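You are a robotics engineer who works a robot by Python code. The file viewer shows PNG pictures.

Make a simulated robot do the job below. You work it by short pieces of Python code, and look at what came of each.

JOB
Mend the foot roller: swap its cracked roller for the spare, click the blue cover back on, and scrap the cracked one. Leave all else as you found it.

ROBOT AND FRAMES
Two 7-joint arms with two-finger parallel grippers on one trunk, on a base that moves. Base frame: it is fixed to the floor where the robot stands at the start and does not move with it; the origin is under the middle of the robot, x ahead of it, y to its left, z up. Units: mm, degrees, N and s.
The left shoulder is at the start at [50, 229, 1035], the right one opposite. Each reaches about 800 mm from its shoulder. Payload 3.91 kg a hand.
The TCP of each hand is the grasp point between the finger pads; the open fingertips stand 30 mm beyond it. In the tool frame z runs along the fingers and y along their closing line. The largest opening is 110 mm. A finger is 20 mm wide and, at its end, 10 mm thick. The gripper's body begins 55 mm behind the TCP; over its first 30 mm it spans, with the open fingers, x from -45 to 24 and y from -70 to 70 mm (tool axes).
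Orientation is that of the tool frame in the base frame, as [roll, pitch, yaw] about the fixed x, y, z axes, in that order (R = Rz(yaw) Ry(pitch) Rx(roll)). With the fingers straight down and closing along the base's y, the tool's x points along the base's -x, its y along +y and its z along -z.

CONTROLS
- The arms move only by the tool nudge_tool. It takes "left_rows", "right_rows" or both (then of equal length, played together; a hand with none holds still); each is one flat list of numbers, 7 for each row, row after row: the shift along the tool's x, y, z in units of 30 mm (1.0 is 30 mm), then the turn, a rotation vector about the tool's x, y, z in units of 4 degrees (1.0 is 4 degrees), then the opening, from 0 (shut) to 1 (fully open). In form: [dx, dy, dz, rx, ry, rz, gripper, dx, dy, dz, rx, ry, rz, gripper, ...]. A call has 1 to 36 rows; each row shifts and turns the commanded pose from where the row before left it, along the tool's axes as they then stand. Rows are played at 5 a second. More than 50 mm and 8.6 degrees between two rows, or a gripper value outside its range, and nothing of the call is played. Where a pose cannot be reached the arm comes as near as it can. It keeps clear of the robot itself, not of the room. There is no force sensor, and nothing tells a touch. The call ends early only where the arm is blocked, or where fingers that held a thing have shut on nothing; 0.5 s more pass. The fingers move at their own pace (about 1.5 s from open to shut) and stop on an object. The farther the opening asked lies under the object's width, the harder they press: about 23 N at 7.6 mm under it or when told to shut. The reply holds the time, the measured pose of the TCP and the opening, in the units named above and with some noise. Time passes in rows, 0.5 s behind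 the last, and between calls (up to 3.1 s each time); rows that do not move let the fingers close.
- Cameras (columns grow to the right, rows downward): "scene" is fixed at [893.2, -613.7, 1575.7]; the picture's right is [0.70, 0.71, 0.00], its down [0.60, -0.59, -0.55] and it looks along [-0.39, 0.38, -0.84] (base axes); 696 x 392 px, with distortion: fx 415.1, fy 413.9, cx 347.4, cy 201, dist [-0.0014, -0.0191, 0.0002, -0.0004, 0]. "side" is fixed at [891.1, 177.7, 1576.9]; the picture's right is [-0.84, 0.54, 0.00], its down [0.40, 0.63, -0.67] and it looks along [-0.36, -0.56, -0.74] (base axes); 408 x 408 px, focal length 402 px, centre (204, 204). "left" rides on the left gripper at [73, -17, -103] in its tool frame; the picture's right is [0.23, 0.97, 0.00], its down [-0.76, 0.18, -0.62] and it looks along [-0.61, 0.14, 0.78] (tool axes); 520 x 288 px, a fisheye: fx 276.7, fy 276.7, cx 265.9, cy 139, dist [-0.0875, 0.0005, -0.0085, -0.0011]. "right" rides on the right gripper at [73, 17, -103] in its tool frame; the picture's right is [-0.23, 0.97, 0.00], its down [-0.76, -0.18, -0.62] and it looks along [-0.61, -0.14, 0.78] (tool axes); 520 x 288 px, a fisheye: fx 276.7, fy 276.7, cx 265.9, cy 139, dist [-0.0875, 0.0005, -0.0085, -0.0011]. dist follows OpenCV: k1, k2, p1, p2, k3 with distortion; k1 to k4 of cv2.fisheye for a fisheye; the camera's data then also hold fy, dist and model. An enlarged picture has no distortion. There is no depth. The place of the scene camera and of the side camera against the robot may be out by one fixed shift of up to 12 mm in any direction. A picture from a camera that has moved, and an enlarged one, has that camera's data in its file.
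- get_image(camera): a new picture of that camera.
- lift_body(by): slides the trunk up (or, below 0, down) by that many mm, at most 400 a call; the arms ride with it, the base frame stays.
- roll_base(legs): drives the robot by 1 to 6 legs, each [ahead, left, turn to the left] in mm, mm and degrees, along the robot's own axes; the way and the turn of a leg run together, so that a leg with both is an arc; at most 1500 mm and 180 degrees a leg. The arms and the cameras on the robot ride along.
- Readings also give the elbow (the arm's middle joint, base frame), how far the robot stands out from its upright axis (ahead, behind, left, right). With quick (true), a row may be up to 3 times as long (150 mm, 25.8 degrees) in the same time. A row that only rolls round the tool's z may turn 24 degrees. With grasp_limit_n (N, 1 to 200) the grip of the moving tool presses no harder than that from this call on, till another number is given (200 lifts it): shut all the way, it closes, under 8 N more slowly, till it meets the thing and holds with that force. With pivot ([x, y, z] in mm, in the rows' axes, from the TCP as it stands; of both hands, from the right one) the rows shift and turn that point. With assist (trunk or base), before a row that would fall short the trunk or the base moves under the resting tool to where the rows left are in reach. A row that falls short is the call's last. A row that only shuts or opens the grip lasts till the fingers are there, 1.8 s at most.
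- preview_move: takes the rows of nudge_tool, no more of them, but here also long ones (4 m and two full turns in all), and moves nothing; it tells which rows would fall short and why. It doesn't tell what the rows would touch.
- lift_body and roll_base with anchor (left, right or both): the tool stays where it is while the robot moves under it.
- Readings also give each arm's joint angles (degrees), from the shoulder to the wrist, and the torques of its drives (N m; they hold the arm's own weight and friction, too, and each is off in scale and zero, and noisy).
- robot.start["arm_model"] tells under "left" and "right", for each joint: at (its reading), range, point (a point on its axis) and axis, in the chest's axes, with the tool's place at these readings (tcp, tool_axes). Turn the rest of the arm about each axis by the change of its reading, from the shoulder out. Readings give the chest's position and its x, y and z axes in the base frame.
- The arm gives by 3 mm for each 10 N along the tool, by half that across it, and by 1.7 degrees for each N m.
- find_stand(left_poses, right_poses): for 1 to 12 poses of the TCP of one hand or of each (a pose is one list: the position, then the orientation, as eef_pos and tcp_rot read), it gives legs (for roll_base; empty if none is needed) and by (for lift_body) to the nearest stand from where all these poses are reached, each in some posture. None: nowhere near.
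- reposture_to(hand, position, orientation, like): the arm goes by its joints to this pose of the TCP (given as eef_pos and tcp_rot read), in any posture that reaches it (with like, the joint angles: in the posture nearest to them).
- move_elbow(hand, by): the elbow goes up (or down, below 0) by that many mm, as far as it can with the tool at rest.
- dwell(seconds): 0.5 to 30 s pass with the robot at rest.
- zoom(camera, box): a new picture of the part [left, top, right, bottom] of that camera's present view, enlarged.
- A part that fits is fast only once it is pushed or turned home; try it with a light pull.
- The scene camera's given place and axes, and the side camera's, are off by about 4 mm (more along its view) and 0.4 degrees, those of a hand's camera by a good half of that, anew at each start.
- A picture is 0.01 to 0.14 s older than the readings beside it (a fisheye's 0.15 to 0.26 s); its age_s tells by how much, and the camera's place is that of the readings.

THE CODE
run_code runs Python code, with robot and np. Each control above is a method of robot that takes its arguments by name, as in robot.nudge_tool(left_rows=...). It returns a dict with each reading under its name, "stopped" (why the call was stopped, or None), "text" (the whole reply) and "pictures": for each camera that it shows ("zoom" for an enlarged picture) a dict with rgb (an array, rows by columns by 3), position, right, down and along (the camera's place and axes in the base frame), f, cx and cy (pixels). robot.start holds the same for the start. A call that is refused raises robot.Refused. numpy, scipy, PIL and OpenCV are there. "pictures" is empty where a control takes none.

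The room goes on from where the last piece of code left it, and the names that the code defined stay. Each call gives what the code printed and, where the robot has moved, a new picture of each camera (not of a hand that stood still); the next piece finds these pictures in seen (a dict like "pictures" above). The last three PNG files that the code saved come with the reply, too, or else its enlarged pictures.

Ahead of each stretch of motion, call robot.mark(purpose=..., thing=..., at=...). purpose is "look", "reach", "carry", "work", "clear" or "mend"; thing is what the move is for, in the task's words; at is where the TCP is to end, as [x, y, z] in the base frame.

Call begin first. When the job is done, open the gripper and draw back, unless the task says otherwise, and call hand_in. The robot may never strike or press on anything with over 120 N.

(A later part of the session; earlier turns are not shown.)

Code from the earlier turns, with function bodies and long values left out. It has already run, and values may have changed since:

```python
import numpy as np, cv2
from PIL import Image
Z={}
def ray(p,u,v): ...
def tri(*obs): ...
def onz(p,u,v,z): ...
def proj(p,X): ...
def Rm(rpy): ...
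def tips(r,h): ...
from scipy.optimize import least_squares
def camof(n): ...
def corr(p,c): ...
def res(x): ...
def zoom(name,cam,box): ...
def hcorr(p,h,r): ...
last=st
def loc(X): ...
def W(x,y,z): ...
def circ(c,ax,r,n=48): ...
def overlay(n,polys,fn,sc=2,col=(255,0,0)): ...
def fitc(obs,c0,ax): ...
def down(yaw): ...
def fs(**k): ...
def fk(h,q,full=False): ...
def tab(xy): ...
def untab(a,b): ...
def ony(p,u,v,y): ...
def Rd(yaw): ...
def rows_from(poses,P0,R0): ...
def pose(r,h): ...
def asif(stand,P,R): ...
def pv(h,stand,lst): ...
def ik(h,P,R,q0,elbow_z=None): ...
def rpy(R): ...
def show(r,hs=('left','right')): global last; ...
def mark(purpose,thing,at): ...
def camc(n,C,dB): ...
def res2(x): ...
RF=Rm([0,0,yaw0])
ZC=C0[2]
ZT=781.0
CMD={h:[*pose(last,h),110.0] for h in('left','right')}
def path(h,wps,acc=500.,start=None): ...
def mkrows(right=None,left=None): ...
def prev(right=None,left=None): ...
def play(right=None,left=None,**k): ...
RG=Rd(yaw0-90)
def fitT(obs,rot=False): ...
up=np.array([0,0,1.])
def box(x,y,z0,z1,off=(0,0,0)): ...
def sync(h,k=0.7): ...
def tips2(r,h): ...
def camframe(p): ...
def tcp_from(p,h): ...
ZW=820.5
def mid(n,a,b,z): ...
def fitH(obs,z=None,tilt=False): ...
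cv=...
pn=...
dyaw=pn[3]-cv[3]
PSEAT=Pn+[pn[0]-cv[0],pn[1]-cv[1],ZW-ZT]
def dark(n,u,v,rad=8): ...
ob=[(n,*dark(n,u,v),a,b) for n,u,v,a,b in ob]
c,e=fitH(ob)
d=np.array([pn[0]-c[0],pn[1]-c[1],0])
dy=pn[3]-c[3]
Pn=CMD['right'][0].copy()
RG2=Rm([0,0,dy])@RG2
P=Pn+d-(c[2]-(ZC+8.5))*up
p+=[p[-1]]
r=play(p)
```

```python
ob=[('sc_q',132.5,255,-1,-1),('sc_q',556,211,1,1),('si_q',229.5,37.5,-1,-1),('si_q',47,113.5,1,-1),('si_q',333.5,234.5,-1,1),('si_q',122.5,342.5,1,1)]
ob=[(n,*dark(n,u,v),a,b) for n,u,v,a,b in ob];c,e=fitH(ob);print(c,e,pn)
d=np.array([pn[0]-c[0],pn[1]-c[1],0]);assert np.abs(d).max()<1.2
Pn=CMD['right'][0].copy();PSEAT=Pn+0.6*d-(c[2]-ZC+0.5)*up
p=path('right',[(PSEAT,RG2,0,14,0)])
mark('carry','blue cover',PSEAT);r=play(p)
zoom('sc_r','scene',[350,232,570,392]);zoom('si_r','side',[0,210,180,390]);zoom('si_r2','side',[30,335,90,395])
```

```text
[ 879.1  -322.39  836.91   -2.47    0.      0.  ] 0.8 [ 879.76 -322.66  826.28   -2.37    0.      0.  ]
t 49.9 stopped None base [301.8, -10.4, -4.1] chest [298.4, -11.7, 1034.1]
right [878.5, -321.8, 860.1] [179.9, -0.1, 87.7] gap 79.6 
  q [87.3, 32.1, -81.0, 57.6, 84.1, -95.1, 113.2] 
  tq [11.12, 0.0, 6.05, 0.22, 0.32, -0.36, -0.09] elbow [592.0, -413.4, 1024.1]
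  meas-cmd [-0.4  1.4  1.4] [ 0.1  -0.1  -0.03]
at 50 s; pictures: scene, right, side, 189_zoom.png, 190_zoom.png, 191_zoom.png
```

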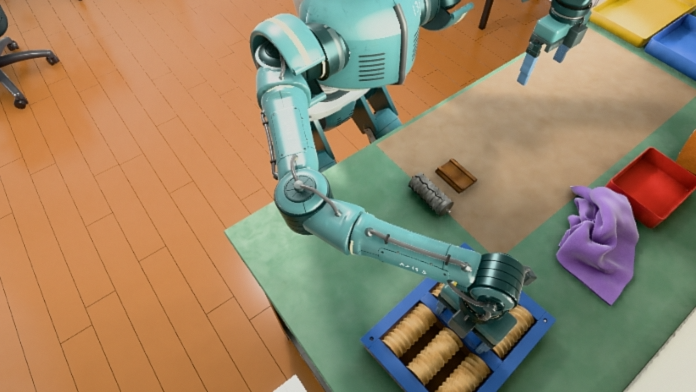

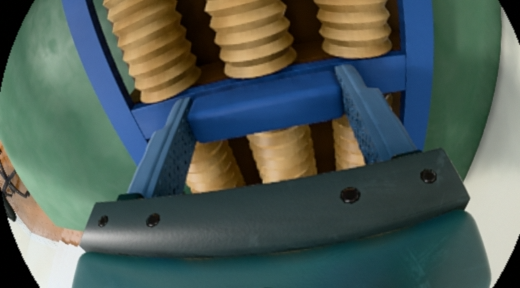

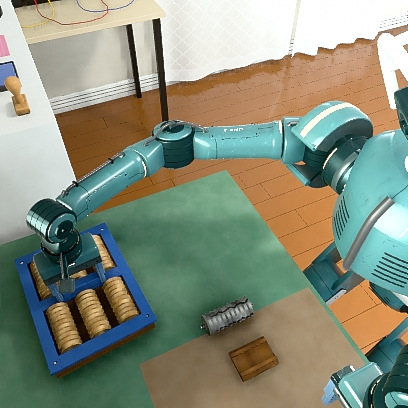

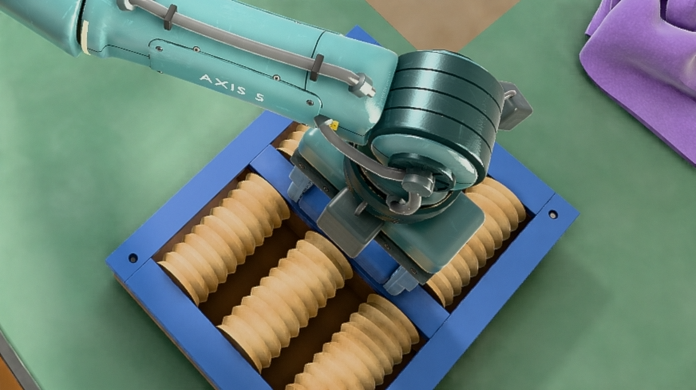

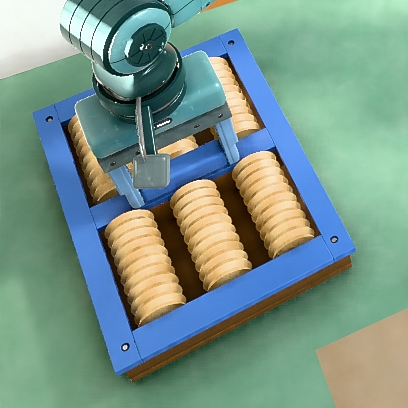

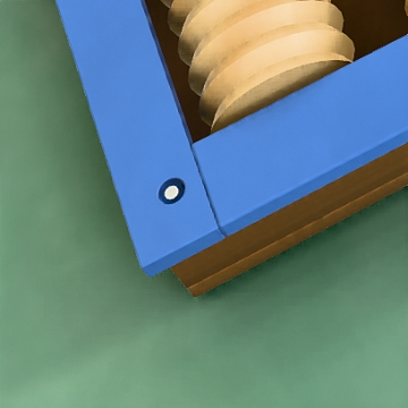

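```python
def force(r,ref,h='right'):
    P,Rt,pts,axs=fk(h,np.array(r[h+'_joint angles']),True)
    J=np.cross(axs,P-pts)/1000
    return np.linalg.lstsq(J,np.array(r[h+'_joint torques'])-ref,rcond=None)[0].round(1)
TQ0=np.array([11.6,1.0,6.1,0.4,-0.1,0.05,0])
P=PSEAT-12*up
p=path('right',[(P,RG2,0,15,0)]);p+=[p[-1]]*2
mark('work','blue cover',PSEAT);r=play(p);print('force of hand',force(r,TQ0))
zoom('r_t','right',[120,20,440,200]);zoom('si_t2','side',[30,335,90,395])
```

```text
t 51.3 stopped None base [301.8, -10.4, -4.1] chest [296.8, -11.0, 1034.3]
right [879.2, -323.3, 858.3] [179.7, -0.1, 87.6] gap 79.7 
  q [86.9, 32.0, -80.8, 57.4, 83.7, -94.8, 113.1] 
  tq [3.96, -2.35, 0.28, 0.53, 0.9, 0.19, -0.03] elbow [592.6, -411.0, 1025.2]
  meas-cmd [ 0.3 -0.1 11.6] [ 0.09 -0.3  -0.13]
force of hand [  0.2   4.6 -15.9]
at 51 s; pictures: scene, side, 194_zoom.png, 195_zoom.png
```

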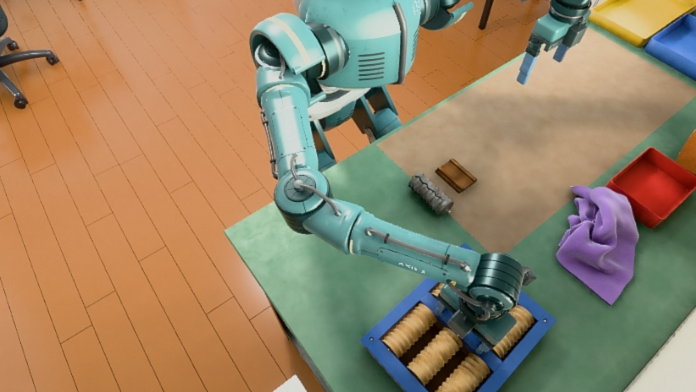

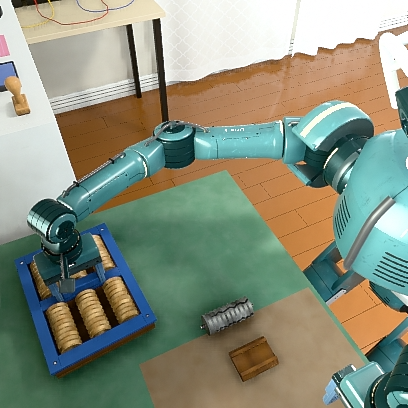

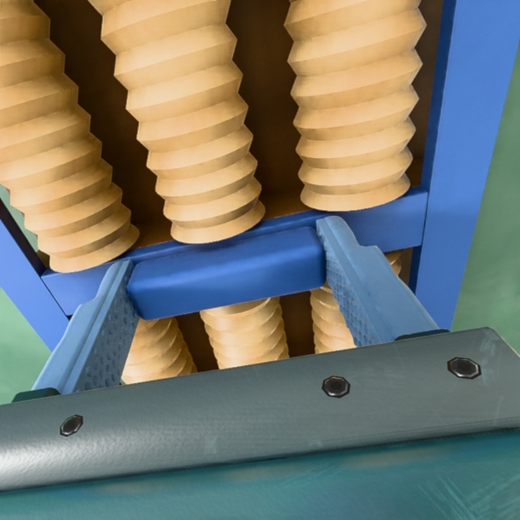

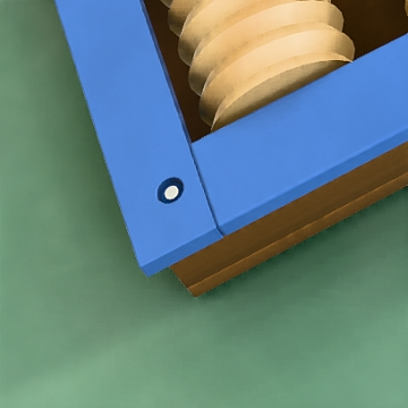

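```python
P=PSEAT-26*up
p=path('right',[(P,RG2,0,18,0)]);p+=[p[-1]]
mark('work','blue cover',PSEAT);r=play(p);print('force of hand',force(r,TQ0));print(r['text'][-400:])
zoom('r_t3','right',[120,20,440,200]);zoom('si_t3','side',[30,335,90,395])
```

```text
t 52.6 stopped None base [301.8, -10.4, -4.1] chest [296.7, -10.1, 1035.1]
right [879.3, -323.2, 858.1] [180.0, 0.0, 87.7] gap 79.6 
  q [86.7, 31.5, -80.6, 56.3, 83.5, -95.0, 112.5] 
  tq [-3.74, -3.92, -5.36, 0.54, 1.37, 0.68, 0.0] elbow [596.1, -409.5, 1023.0]
  meas-cmd [ 0.4 -0.  25.4] [-0.    0.   -0.03]
force of hand [  1.    6.6 -31.6]
74, -3.92, -5.36, 0.54, 1.37, 0.68, 0.0]
right_elbow: [596.1, -409.5, 1023.0]
right joints allow a turn about the tool's z of: [60.0, -280.0]
trunk travel left (down, up): [-255.0, 248.0]
robot x, y, heading: [301.8, -10.4, -4.1]
stands out: [659.0, 295.0, 544.0, 437.0]
chest position: [296.7, -10.1, 1035.1]
chest axes: [[0.9973, -0.0729, 0.0037], [0.0729, 0.9973, -0.0013], [-0.0036, 0.0015, 1.0]]
at 53 s; pictures: scene, side, 198_zoom.png, 199_zoom.png
```

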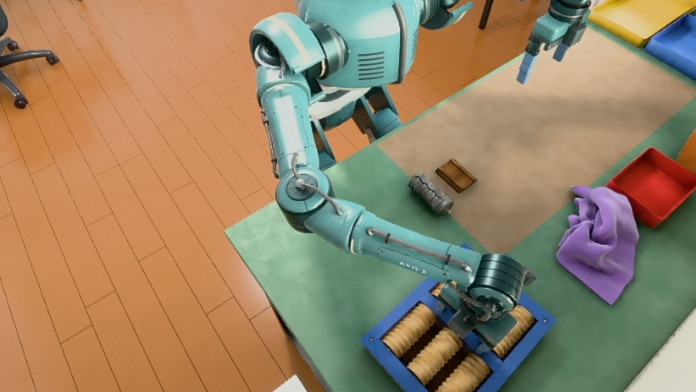

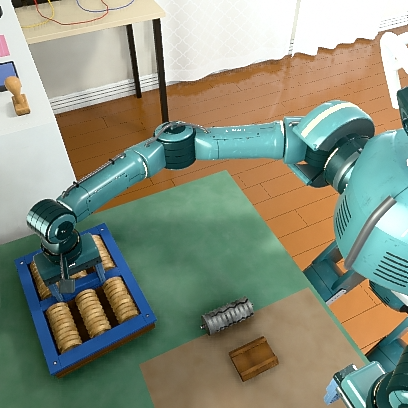

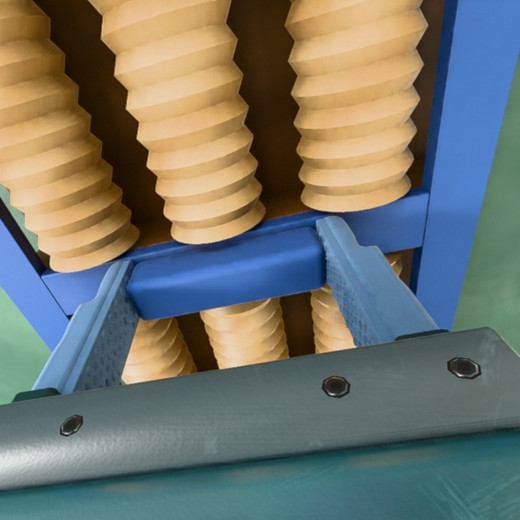

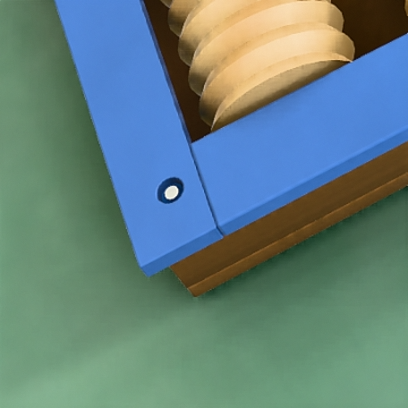

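```python
P=CMD['right'][0]+9*up
mark('work','blue cover',PSEAT);r=play(path('right',[(P,RG2,0,25,0)]));print('force of hand',force(r,TQ0))
```

```text
t 53.4 stopped None base [301.8, -10.4, -4.1] chest [297.1, -9.5, 1035.1]
right [879.3, -323.2, 858.1] [180.0, 0.0, 87.7] gap 79.6 
  q [86.8, 31.7, -80.4, 56.8, 83.5, -95.1, 112.8] 
  tq [1.34, -2.01, -1.13, 1.01, 1.13, 0.31, 0.01] elbow [595.3, -408.0, 1019.4]
  meas-cmd [ 0.4 -0.  16.4] [-0.    0.   -0.03]
force of hand [ -1.5   4.6 -20.1]
at 53 s; pictures: scene, side
```

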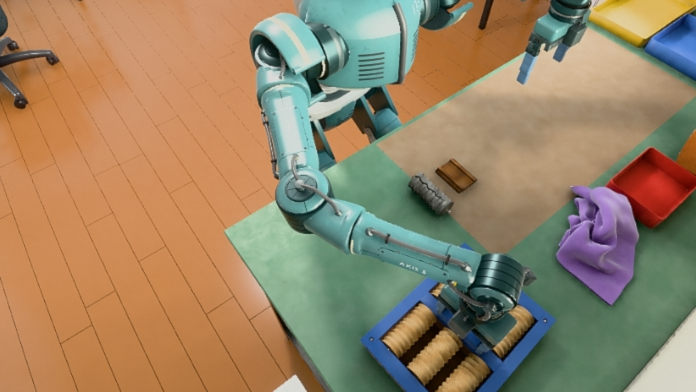

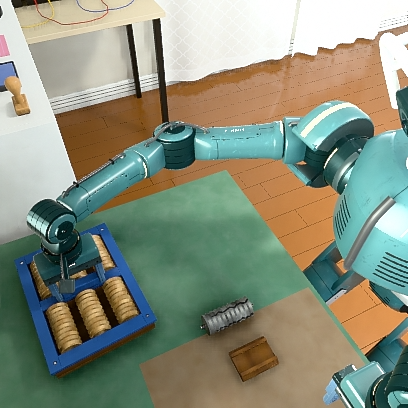

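```python
P=PSEAT+5*up
p=path('right',[(P,RG2,0,28,0)]);p+=[p[-1]]
mark('work','blue cover',P);r=play(p);print('force of hand',force(r,TQ0))
zoom('r_u','right',[120,20,440,200]);zoom('si_u','side',[30,335,90,395]);zoom('sc_u','scene',[345,320,425,380])
```

```text
t 54.9 stopped None base [301.8, -10.4, -4.1] chest [299.4, -10.9, 1034.3]
right [879.3, -321.1, 864.9] [-179.9, -0.1, 87.7] gap 79.6 
  q [87.2, 32.0, -79.9, 57.7, 83.5, -96.1, 113.2] 
  tq [12.3, 0.17, 6.5, 0.15, -0.04, 0.0, -0.03] elbow [591.4, -410.0, 1021.3]
  meas-cmd [0.4 2.1 1.2] [ 0.1   0.1  -0.03]
force of hand [1.1 0.9 0.9]
at 55 s; pictures: scene, right, side, 204_zoom.png, 205_zoom.png, 206_zoom.png
```

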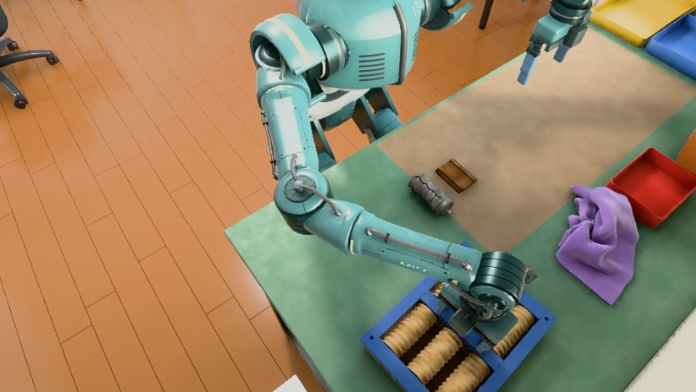

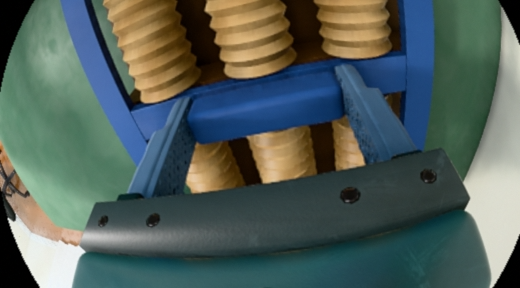

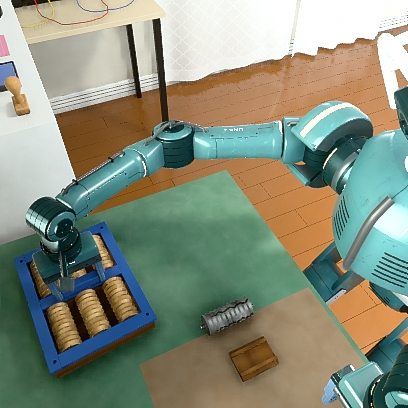

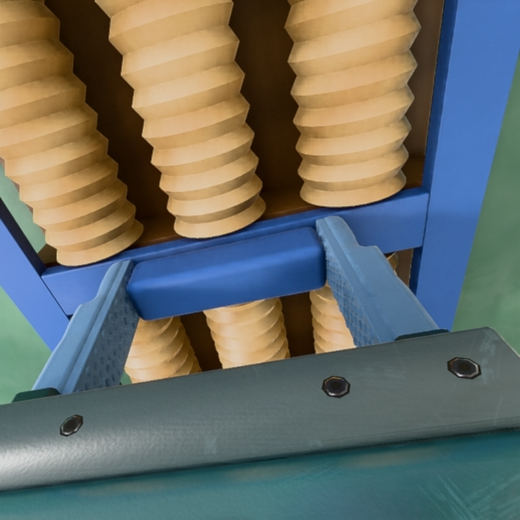

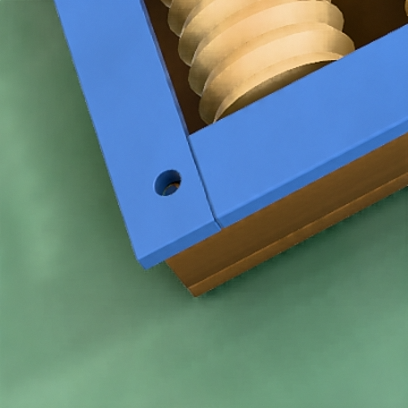

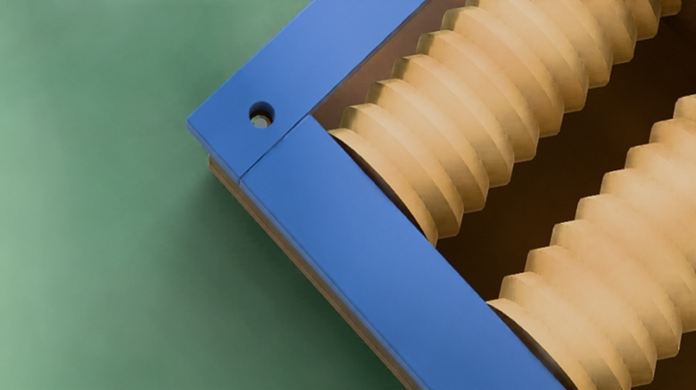

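```python
def holepin(n,u,v):
    im=Z[n]['rgb'].astype(float)[v-22:v+23,u-22:u+23];yy,xx=np.mgrid[-22:23,-22:23]
    bg=np.median(np.r_[im[0],im[-1],im[:,0],im[:,-1]],0)
    pin=np.clip((im[...,0]-bg[0]-40)/60,0,1)
    from scipy.ndimage import binary_fill_holes,binary_erosion
    dk=np.clip((bg[2]*0.93-im[...,2])/(bg[2]*0.15),0,1);fill=binary_erosion(binary_fill_holes((dk>0.5)|(pin>0.1)));hole=np.maximum(dk,fill)
    c=lambda m:np.array([u+(m*xx).sum()/m.sum(),v+(m*yy).sum()/m.sum()])
    return c(hole).round(2),c(pin).round(2),(c(hole)-c(pin)).round(2),round(hole.sum()),round(pin.sum())
L=['si_k1','si_k4','si_r2','si_t2','si_t3']
for n in L:print(n,holepin(n,172,190))
Image.fromarray(np.hstack([cv2.resize(Z[n]['rgb'][165:305,135:205],None,fx=4,fy=4,interpolation=cv2.INTER_CUBIC) for n in L])).save('a.png')
L=['r_g2','r_g6','r_t','r_t3','r_u']
Image.fromarray(np.vstack([cv2.resize(Z[n]['rgb'][160:260,270:460],None,fx=3,fy=3,interpolation=cv2.INTER_CUBIC) for n in L])).save('b.png')
```

```text
si_k1 (array([173.45, 188.3 ]), array([174.32, 190.48]), array([-0.87, -2.18]), 562, 136)
si_k4 (array([173.11, 187.82]), array([173.79, 190.51]), array([-0.67, -2.69]), 570, 139)
si_r2 (array([171.64, 190.54]), array([171.02, 192.  ]), array([ 0.62, -1.46]), 572, 138)
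si_t2 (array([170.11, 189.99]), array([171.05, 192.02]), array([-0.95, -2.03]), 573, 138)
si_t3 (array([170.12, 190.  ]), array([171.06, 192.02]), array([-0.93, -2.02]), 572, 138)
at 55 s; pictures: a.png, b.png
```

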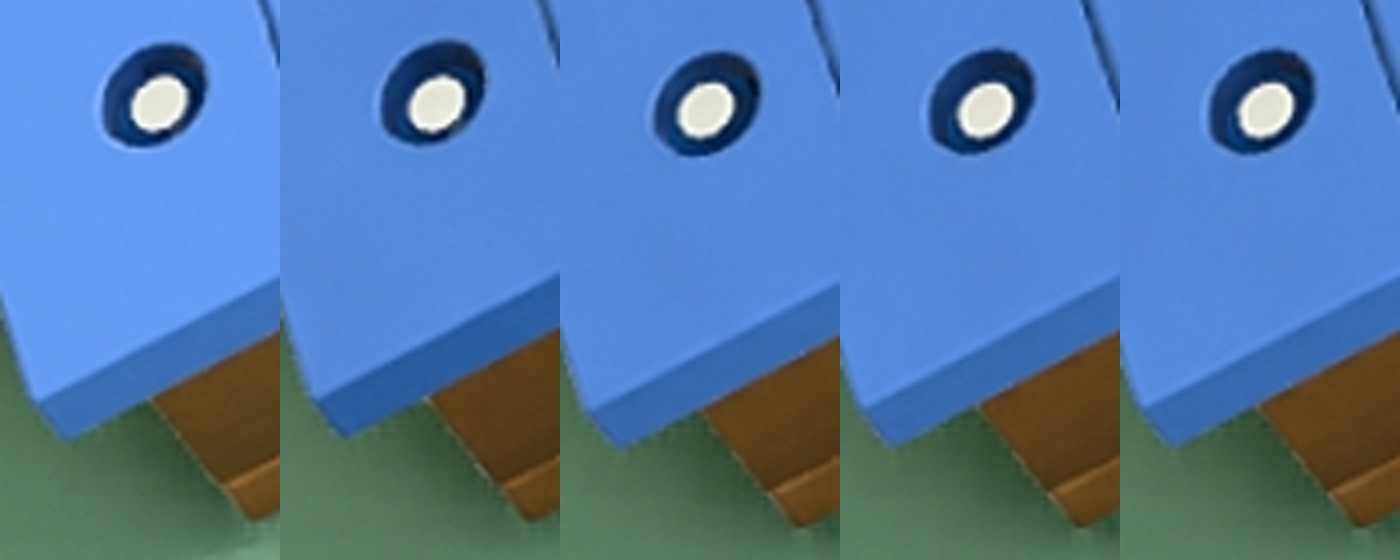

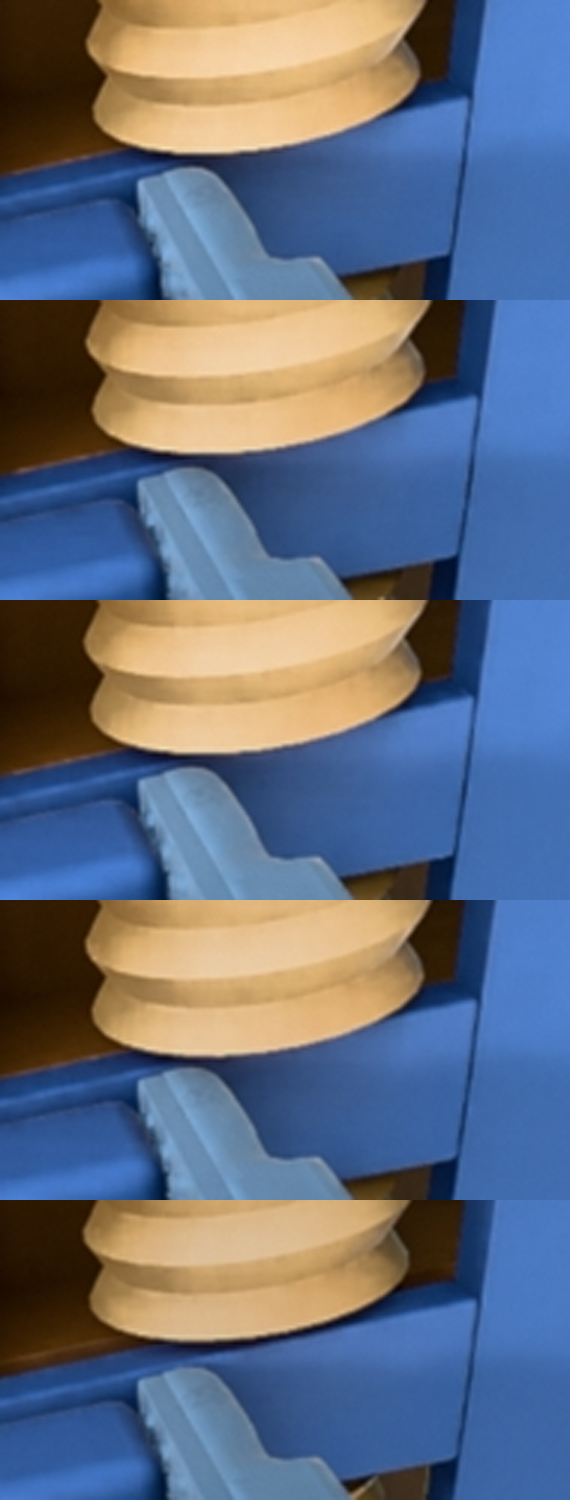

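```python
Pn=CMD['right'][0].copy()
Pa=PSEAT+28*up;Pb=PSEAT+np.array([0.2,-0.5,8])
p=path('right',[(Pa,RG2,0,50,0)]);p+=path('right',[(Pb,RG2,0,35,0)],start=p[-1]);p+=[p[-1]]
mark('mend','blue cover',Pb);r=play(p);print('force of hand',force(r,TQ0));TQ1=np.array(r['right_joint torques'])
zoom('sc_v','scene',[350,232,570,392]);zoom('si_v','side',[0,210,180,390])
ob=[('sc_v',132.5,255,-1,-1),('sc_v',556,211,1,1),('si_v',229.5,37.5,-1,-1),('si_v',47,113.5,1,-1),('si_v',333.5,234.5,-1,1),('si_v',122.5,342.5,1,1)]
ob=[(n,*dark(n,u,v),a,b) for n,u,v,a,b in ob];c,e=fitH(ob);print(c,e,pn)
```

```text
t 56.5 stopped None base [301.8, -10.4, -4.1] chest [299.4, -10.9, 1034.3]
right [879.2, -322.5, 867.7] [-179.9, 0.0, 87.7] gap 79.6 
  q [87.2, 31.7, -79.1, 57.1, 82.9, -96.6, 112.9] 
  tq [12.09, 1.43, 6.76, 0.29, -0.1, 0.08, -0.08] elbow [591.8, -408.6, 1024.2]
  meas-cmd [0.1 1.2 1. ] [ 0.    0.1  -0.03]
force of hand [ 0.1 -0.5  1.2]
[ 880.18 -322.28  837.79   -2.38    0.      0.  ] 0.7 [ 879.76 -322.66  826.28   -2.37    0.      0.  ]
at 57 s; pictures: scene, right, side, 209_zoom.png, 210_zoom.png
```

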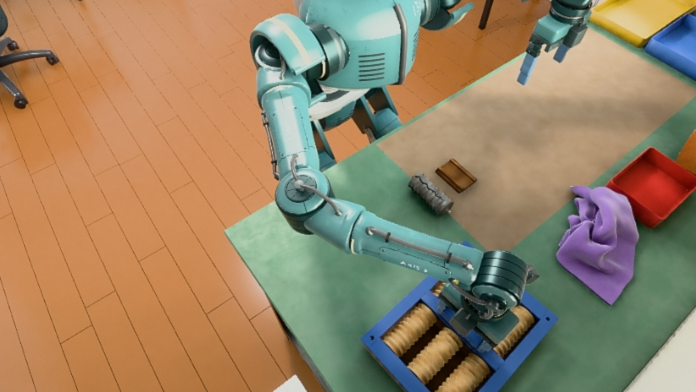

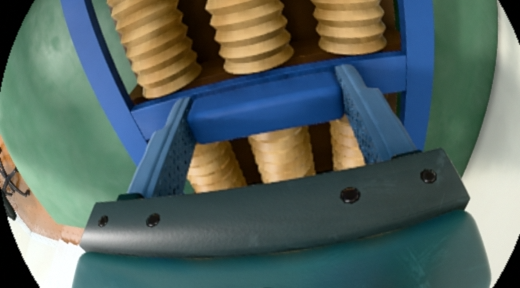

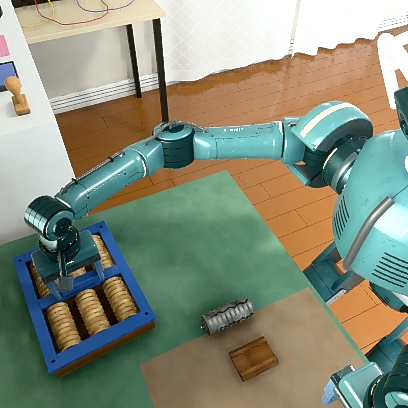

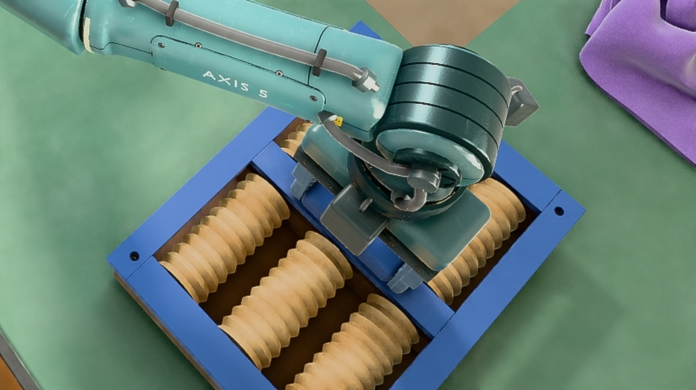

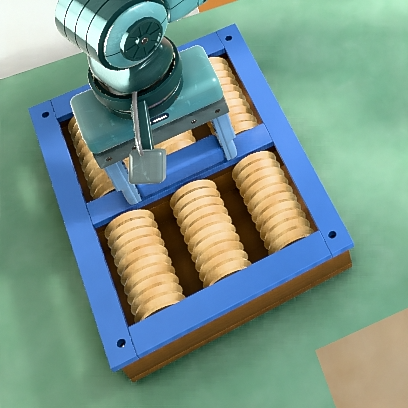

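```python
N0=CMD['right'][0]-(c[2]-ZC)*up
mark('work','blue cover',N0)
r=play(path('right',[(N0,RG2,0,16,0)]));print('force of hand',force(r,TQ1))
zoom('si_w1','side',[30,335,90,395]);zoom('si_w1b','side',[115,290,175,350]);zoom('sc_w1','scene',[345,320,425,380])
p=path('right',[(N0-22*up,RG2,0,22,0)]);p+=[p[-1]]
r=play(p);print('force of hand',force(r,TQ1))
zoom('si_w2','side',[30,335,90,395]);zoom('si_w2b','side',[115,290,175,350]);zoom('sc_w2','scene',[345,320,425,380])
for n in('si_k1','si_w1','si_w2'):print(n,holepin(n,172,190))
for n in('si_k2','si_w1b','si_w2b'):print(n,holepin(n,221,174))
```

```text
t 57.5 stopped None base [301.8, -10.4, -4.1] chest [299.1, -10.7, 1034.3]
right [878.7, -323.1, 858.4] [180.0, 0.0, 87.7] gap 79.6 
  q [86.3, 32.0, -79.1, 57.6, 82.6, -95.8, 113.1] 
  tq [10.42, 0.67, 5.75, 0.03, 0.0, 0.0, -0.1] elbow [592.0, -411.1, 1019.1]
  meas-cmd [-0.4  0.6  0.9] [-0.    0.   -0.03]
force of hand [ 0.4  0.9 -3.4]
t 59.0 stopped None base [301.8, -10.4, -4.1] chest [296.0, -9.9, 1035.2]
right [879.9, -322.6, 858.3] [180.0, 0.0, 87.7] gap 79.6 
  q [86.6, 31.6, -80.4, 56.5, 83.4, -95.0, 112.5] 
  tq [-2.39, -2.13, -4.72, 0.02, 0.64, 0.53, 0.0] elbow [596.2, -407.6, 1022.1]
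  meas-cmd [ 0.8  1.1 22.8] [-0.    0.   -0.03]
force of hand [  1.1   4.2 -30.2]
si_k1 (array([173.45, 188.3 ]), array([174.32, 190.48]), array([-0.87, -2.18]), 562, 136)
si_w1 (array([169.66, 187.  ]), array([171.18, 192.07]), array([-1.52, -5.07]), 570, 136)
si_w2 (array([170.5 , 189.83]), array([171.5 , 191.86]), array([-0.99, -2.04]), 570, 141)
si_k2 (array([221.66, 173.4 ]), array([222.77, 175.  ]), array([-1.11, -1.6 ]), 449, 77)
si_w1b (array([218.82, 171.44]), array([219.54, 175.91]), array([-0.71, -4.47]), 461, 68)
si_w2b (array([219.32, 173.6 ]), array([219.58, 175.61]), array([-0.26, -2.01]), 455, 96)
at 59 s; pictures: scene, right, side, 217_zoom.png, 218_zoom.png, 219_zoom.png
```

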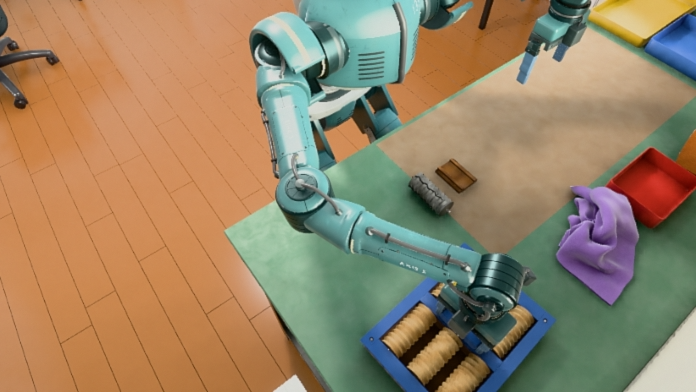

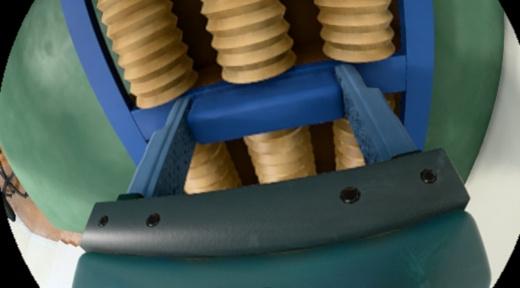

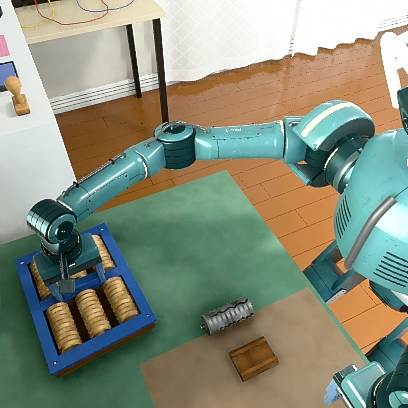

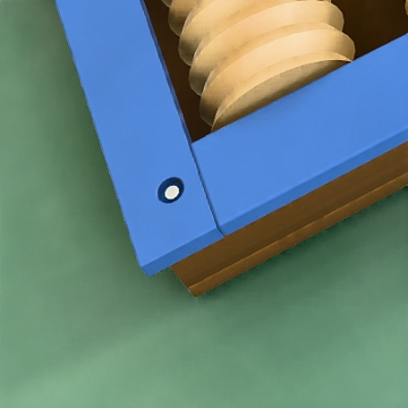

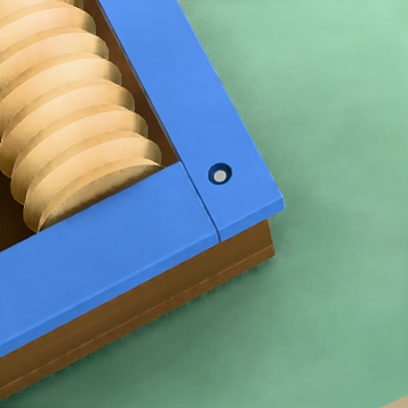

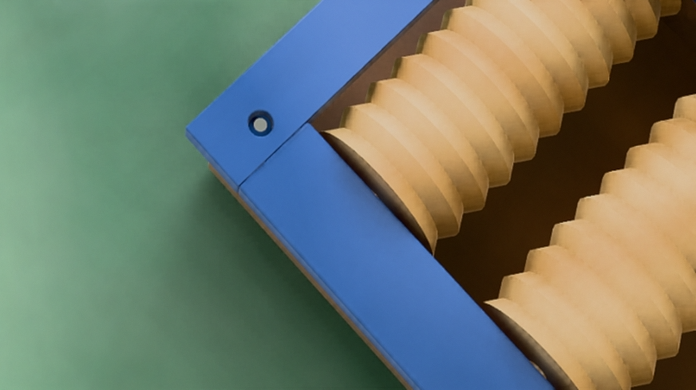

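```python
mark('work','blue cover',N0)
p=path('right',[(N0-4*up,RG2,0,25,0),(N0+0.5*up,RG2,0,8,0)])
r=play(p);print('force of hand',force(r,TQ1))
zoom('si_w3','side',[30,335,90,395]);print(holepin('si_w3',172,190))
```

```text
t 60.6 stopped None base [301.8, -10.3, -4.1] chest [297.8, -12.0, 1036.2]
right [879.6, -322.5, 858.3] [180.0, 0.0, 87.7] gap 79.6 
  q [86.6, 32.2, -80.0, 57.8, 83.2, -95.3, 113.2] 
  tq [11.45, 2.68, 6.17, 0.44, -0.13, -0.47, -0.01] elbow [591.5, -414.0, 1022.0]
  meas-cmd [0.5 1.2 0.3] [-0.    0.   -0.03]
force of hand [-3.6 -1.7 -0. ]
(array([172.12, 189.46]), array([172.98, 191.65]), array([-0.86, -2.19]), 567, 137)
at 61 s; pictures: scene, side, 222_zoom.png
```

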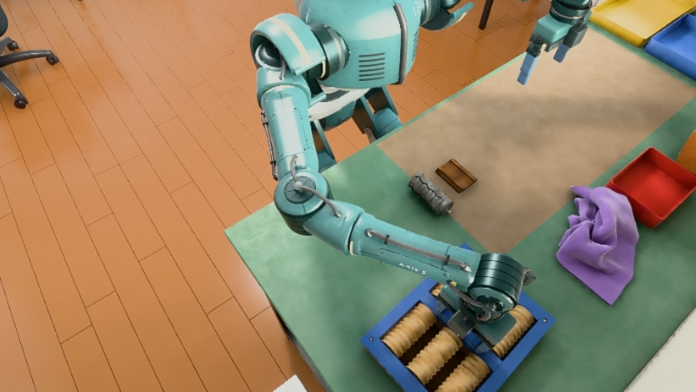

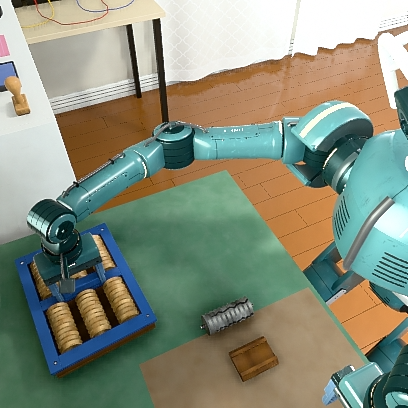

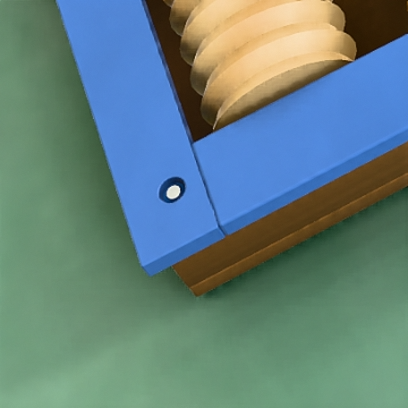

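```python
zoom('sc_x','scene',[385,155,495,225]);zoom('si_x','side',[190,280,270,360]);zoom('l_x','left',[190,130,390,230])
```

```text
at 61 s; pictures: 224_zoom.png, 225_zoom.png, 226_zoom.png
```

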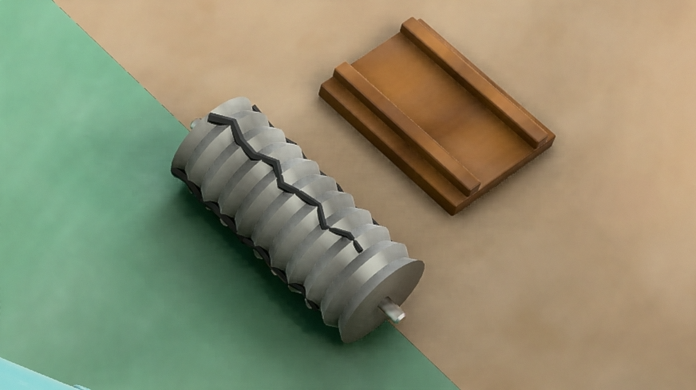

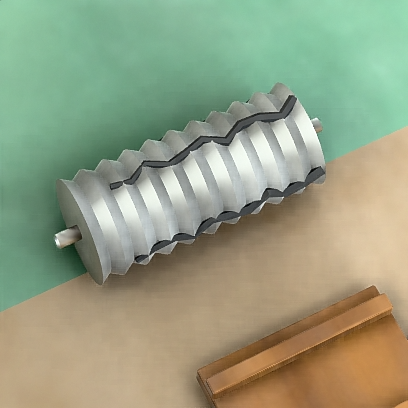

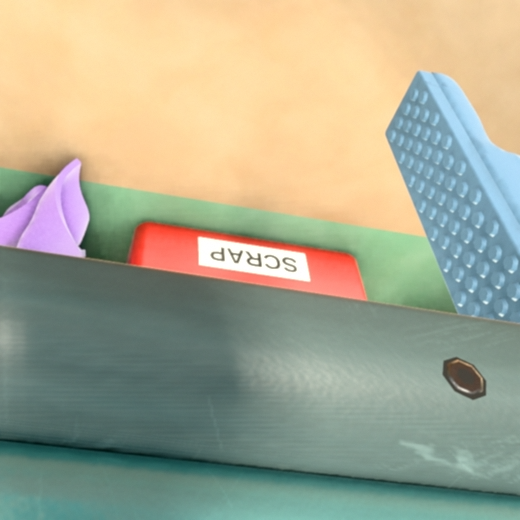

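```python
A,e1=tri(('sc_x',400,317),('si_x',58,241));B,e2=tri(('sc_x',194,124),('si_x',319,124));print(A,B,e1,e2,np.linalg.norm(A-B))
KC=(A+B)/2;yawK=np.degrees(np.arctan2(*(A-B)[1::-1]));print(KC,yawK)
cs=[onz('sc_red',*uv,826.5) for uv in[(489,88),(660,199),(529,323),(360,194)]];print(cs)
print(tri(('sc_red',489,89),('r_lab',406,260)),tri(('sc_red',360,194),('r_lab',68,274)),onz('l_x',137,222,781),onz('l_x',355,254,781))
BC=np.mean(cs,0);yawB=np.degrees(np.arctan2(*(cs[1]+cs[2]-cs[0]-cs[3])[1::-1]));print(BC,yawB)
CMD['left']=[*pose(last,'left'),110.]
RK=Rd(yawK);PKg=KC+20*up
RB=Rm([0,0,yawB])@Rm([0,-15,0])@Rd(90)
cB=np.array([BC[0],BC[1],ZT+3+21.5])+Rm([0,0,yawB])@[-4,0,0]
PB=cB-20*RB[:,2];print(PB)
lst=[(PKg+70*up,RK,64),(PKg,RK,64),(PKg+80*up,RK,0),([780,130,930],Rd(yawK+45),0),(PB-85*RB[:,2],RB,0),(PB,RB,0)]
print(robot.preview_move(left_rows=rows_from(lst,*CMD['left'][:2]))['text'])
```

```text
[ 708.4 -122.5  803.2] [ 590.2 -107.6  802.4] [0.0, 0.0] [0.0, 0.0] 119.13811312925844
[ 649.3  -115.05  802.8 ] -7.18466836224003
[array([935.7, 346. , 826.5]), array([1061.7,  330.4,  826.5]), array([1039.9,  166.1,  826.5]), array([914.3, 187. , 826.5])]
(array([935.8, 347.3, 826.2]), [1.2, 1.2]) (array([914.3, 188.6, 825.3]), [0.2, 0.2]) [919.6 179.4 781. ] [937.6 345.9 781. ]
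[987.9   257.375 826.5  ] -8.254401842136888
[978.8186831  258.69244065 824.81851653]
every row is in reach
at 61 s; pictures: scene, side
```

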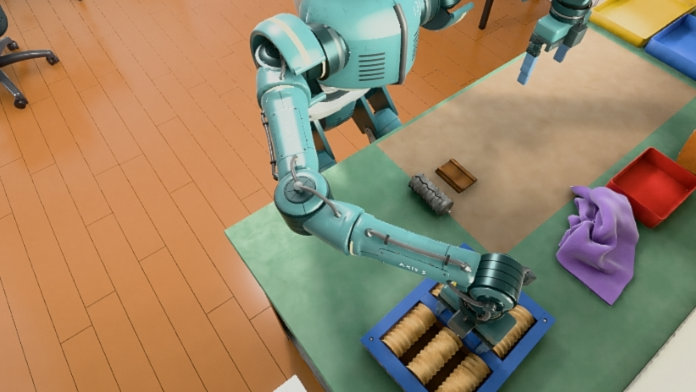

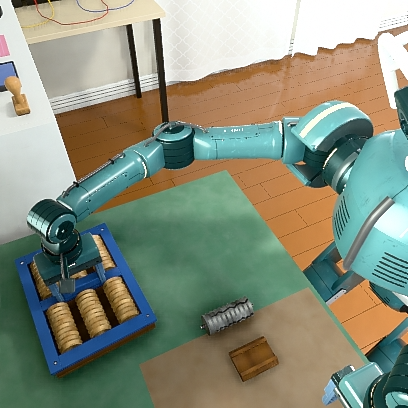

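```python
Pn=CMD['right'][0].copy();PR=np.array([690.,-390.,975.])
p=[(Pn,RG2,94)];p+=path('right',[(Pn+25*up,RG2,94,80,0),(Pn+75*up,RG2,100,160,30),(PR,RG2,110,220,0)],start=p[0])
if prev(p):
    mark('clear','blue cover',PR);r=play(p)
    zoom('si_w4','side',[30,335,90,395]);print(holepin('si_w4',172,190));zoom('sc_y','scene',[350,232,570,392])
    CMD['left']=[*pose(last,'left'),110.]
    pl=path('left',[(PKg+85*up,RK,66,230,32),(PKg+18*up,RK,66,110,0),(PKg,RK,66,45,0)]);pl+=[pl[-1]]
    if prev(None,pl):
        mark('reach','cracked roller',PKg);r=play(None,pl)
        zoom('l_y','left',[150,0,370,170])
```

```text
11 rows: every row is in reach
t 63.6 stopped None base [301.8, -10.4, -4.1] chest [298.8, -10.9, 1036.0]
right [691.5, -388.0, 975.4] [179.8, 0.0, 87.9] gap 108.5 
  q [93.7, 66.6, -70.4, 103.8, 97.2, -111.8, 126.8] 
  tq [6.8, -0.64, 6.67, -0.86, 0.02, -0.05, -0.02] elbow [449.3, -526.5, 1050.2]
  meas-cmd [1.5 2.  0.4] [-0.01 -0.2   0.17]
(array([172.07, 189.45]), array([172.98, 191.66]), array([-0.91, -2.21]), 569, 137)
14 rows: every row is in reach
t 66.5 stopped None base [301.8, -10.4, -4.1] chest [298.8, -10.9, 1036.2]
left [648.5, -113.1, 821.7] [-180.0, -0.3, 172.8] gap 67.8 
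  q [95.4, 2.0, -99.5, 97.0, -85.4, 80.1, -88.8] 
  tq [10.77, 2.17, 6.06, 0.84, -0.13, -0.07, 0.04] elbow [671.8, 182.5, 1060.6]
  meas-cmd [-0.8  2.  -1.1] [ 0.04  0.3  -0.02]
at 66 s; pictures: scene, right, left, side, 231_zoom.png, 232_zoom.png, 235_zoom.png
```

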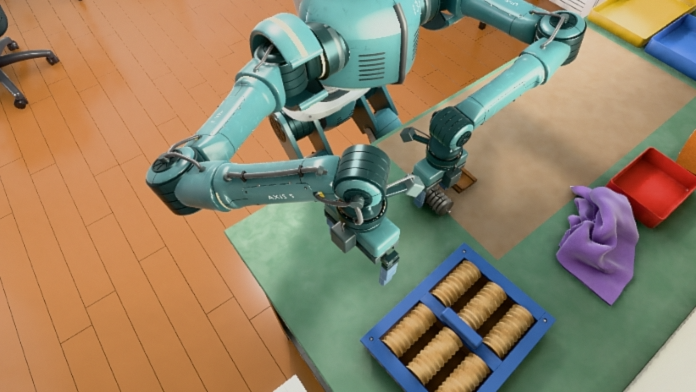

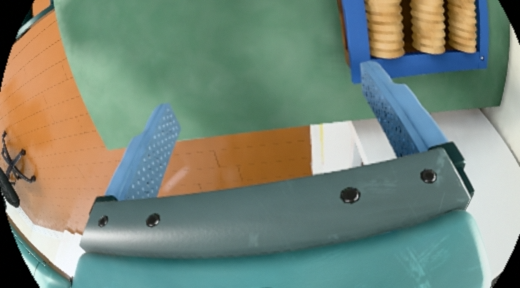

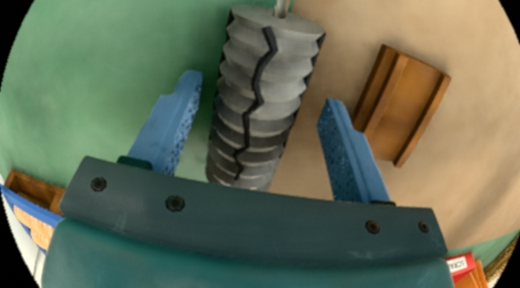

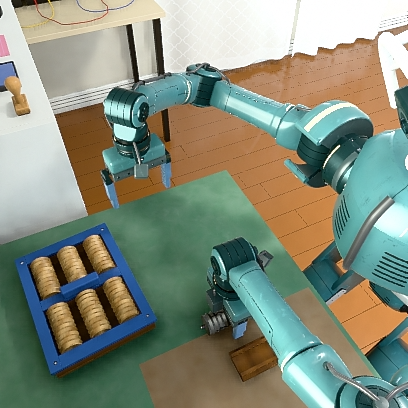

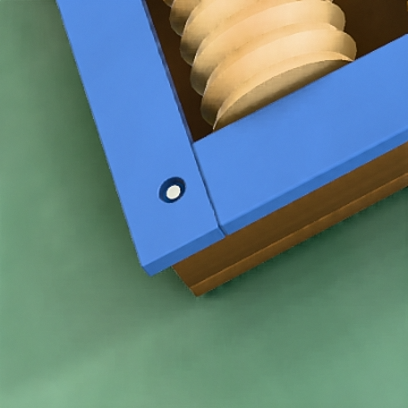

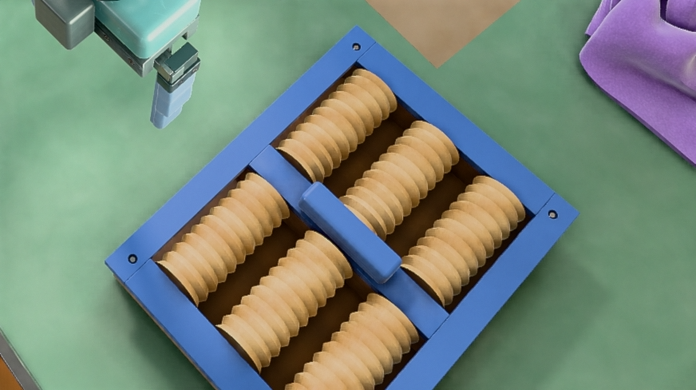

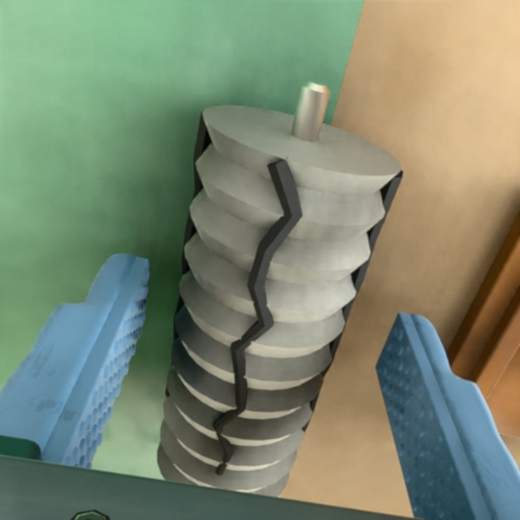

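```python
P=CMD['left'][0]+np.array([0,-1.5,0])
mark('reach','cracked roller',P);r=play(None,[(P,RK,52),(P,RK,0)])
assert 38<r['left_finger_gap']<46
sync('left',0.7);Pn=CMD['left'][0].copy()
cB=np.array([BC[0],BC[1],ZT+3+21.5]);PB=cB-19.3*RB[:,2]
PBa=PB-55*RB[:,2]
pl=path('left',[(Pn+20*up,RK,0,90,0),(Pn+85*up,RK,0,160,35),([780,170,930],Rm([0,0,yawB])@Rm([0,-8,0])@Rd(55),0,235,60),(PB-100*RB[:,2],RB,0,220,25),(PBa,RB,0,90,0)])
if prev(None,pl):
    mark('carry','cracked roller',PBa);r=play(None,pl)
    zoom('sc_z','scene',[586,120,696,240])
```

```text
t 67.6 stopped None base [301.8, -10.4, -4.1] chest [298.8, -10.9, 1036.2]
left [649.2, -115.1, 821.0] [-180.0, -0.3, 172.8] gap 42.2 
  q [95.4, 1.6, -99.4, 96.5, -85.4, 80.2, -88.9] 
  tq [11.27, 1.64, 6.27, 0.57, -0.05, -0.01, 0.02] elbow [674.2, 180.8, 1060.4]
  meas-cmd [-0.1  1.5 -1.8] [ 0.04  0.3  -0.02]
18 rows: every row is in reach
t 71.7 stopped None base [301.8, -10.4, -4.1] chest [299.4, -11.2, 1034.9]
left [967.3, 260.2, 876.4] [-165.3, -0.2, -98.0] gap 42.2 
  q [96.4, 36.7, -98.0, 55.4, -87.0, 75.3, -75.0] 
  tq [15.09, 1.14, 5.36, 0.7, -0.23, -0.36, 0.06] elbow [636.3, 364.1, 1061.4]
  meas-cmd [-1.6  0.1 -0.9] [-0.16  0.33  0.25]
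at 72 s; pictures: scene, left, side, 240_zoom.png
```

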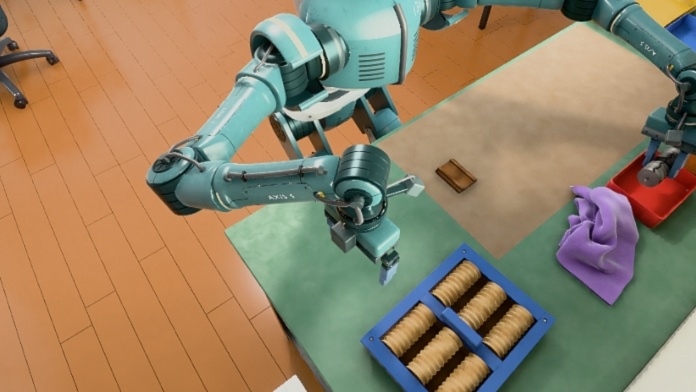

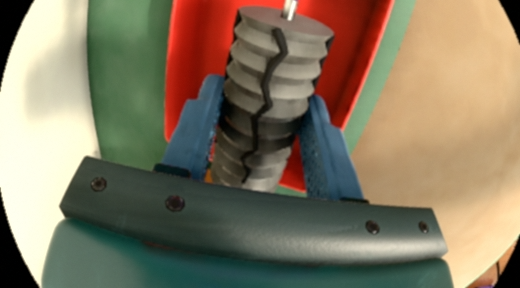

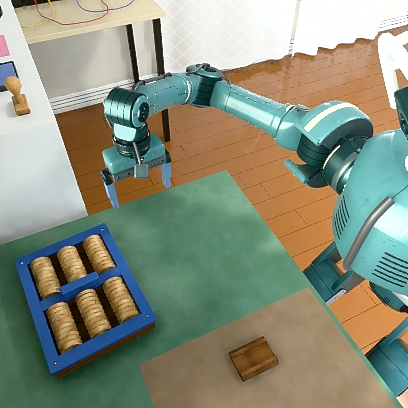

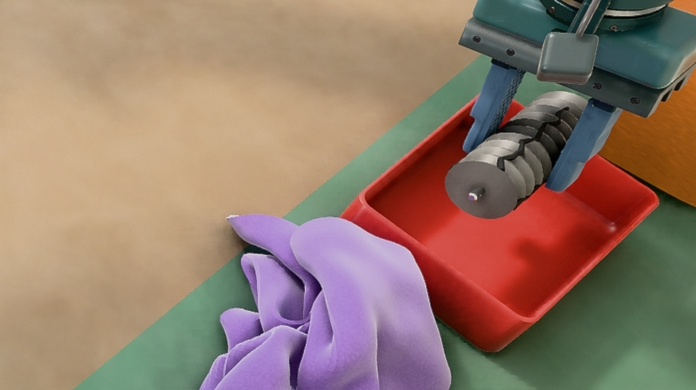

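```python
P,R=pose(last,'left');print(proj('sc_z',P+R@[59.5,0,18.5]))
TQL=np.array(last['left_joint torques'])
sync('left',0.8);PB=cB-18.5*RB[:,2]
pl=path('left',[(PB-12*RB[:,2],RB,0,80,0),(PB,RB,0,25,0)])
if prev(None,pl):
    mark('carry','cracked roller',PB);r=play(None,pl);print(force(r,TQL,'left'))
    zoom('sc_z2','scene',[586,120,696,240])
```

```text
[466.36056525 196.27755262]
6 rows: every row is in reach
t 73.1 stopped None base [301.8, -10.4, -4.1] chest [299.0, -11.3, 1035.0]
left [980.8, 258.2, 825.7] [-165.2, -0.4, -98.1] gap 42.2 
  q [90.5, 33.0, -97.9, 48.4, -87.3, 70.1, -78.2] 
  tq [13.67, 0.9, 4.0, 0.67, -0.25, -0.33, 0.07] elbow [644.1, 347.2, 1036.4]
  meas-cmd [-2.4  0.1  2.3] [-0.37  0.25  0.15]
[ 0.8  0.1 -3.1]
at 73 s; pictures: scene, left, side, 244_zoom.png
```

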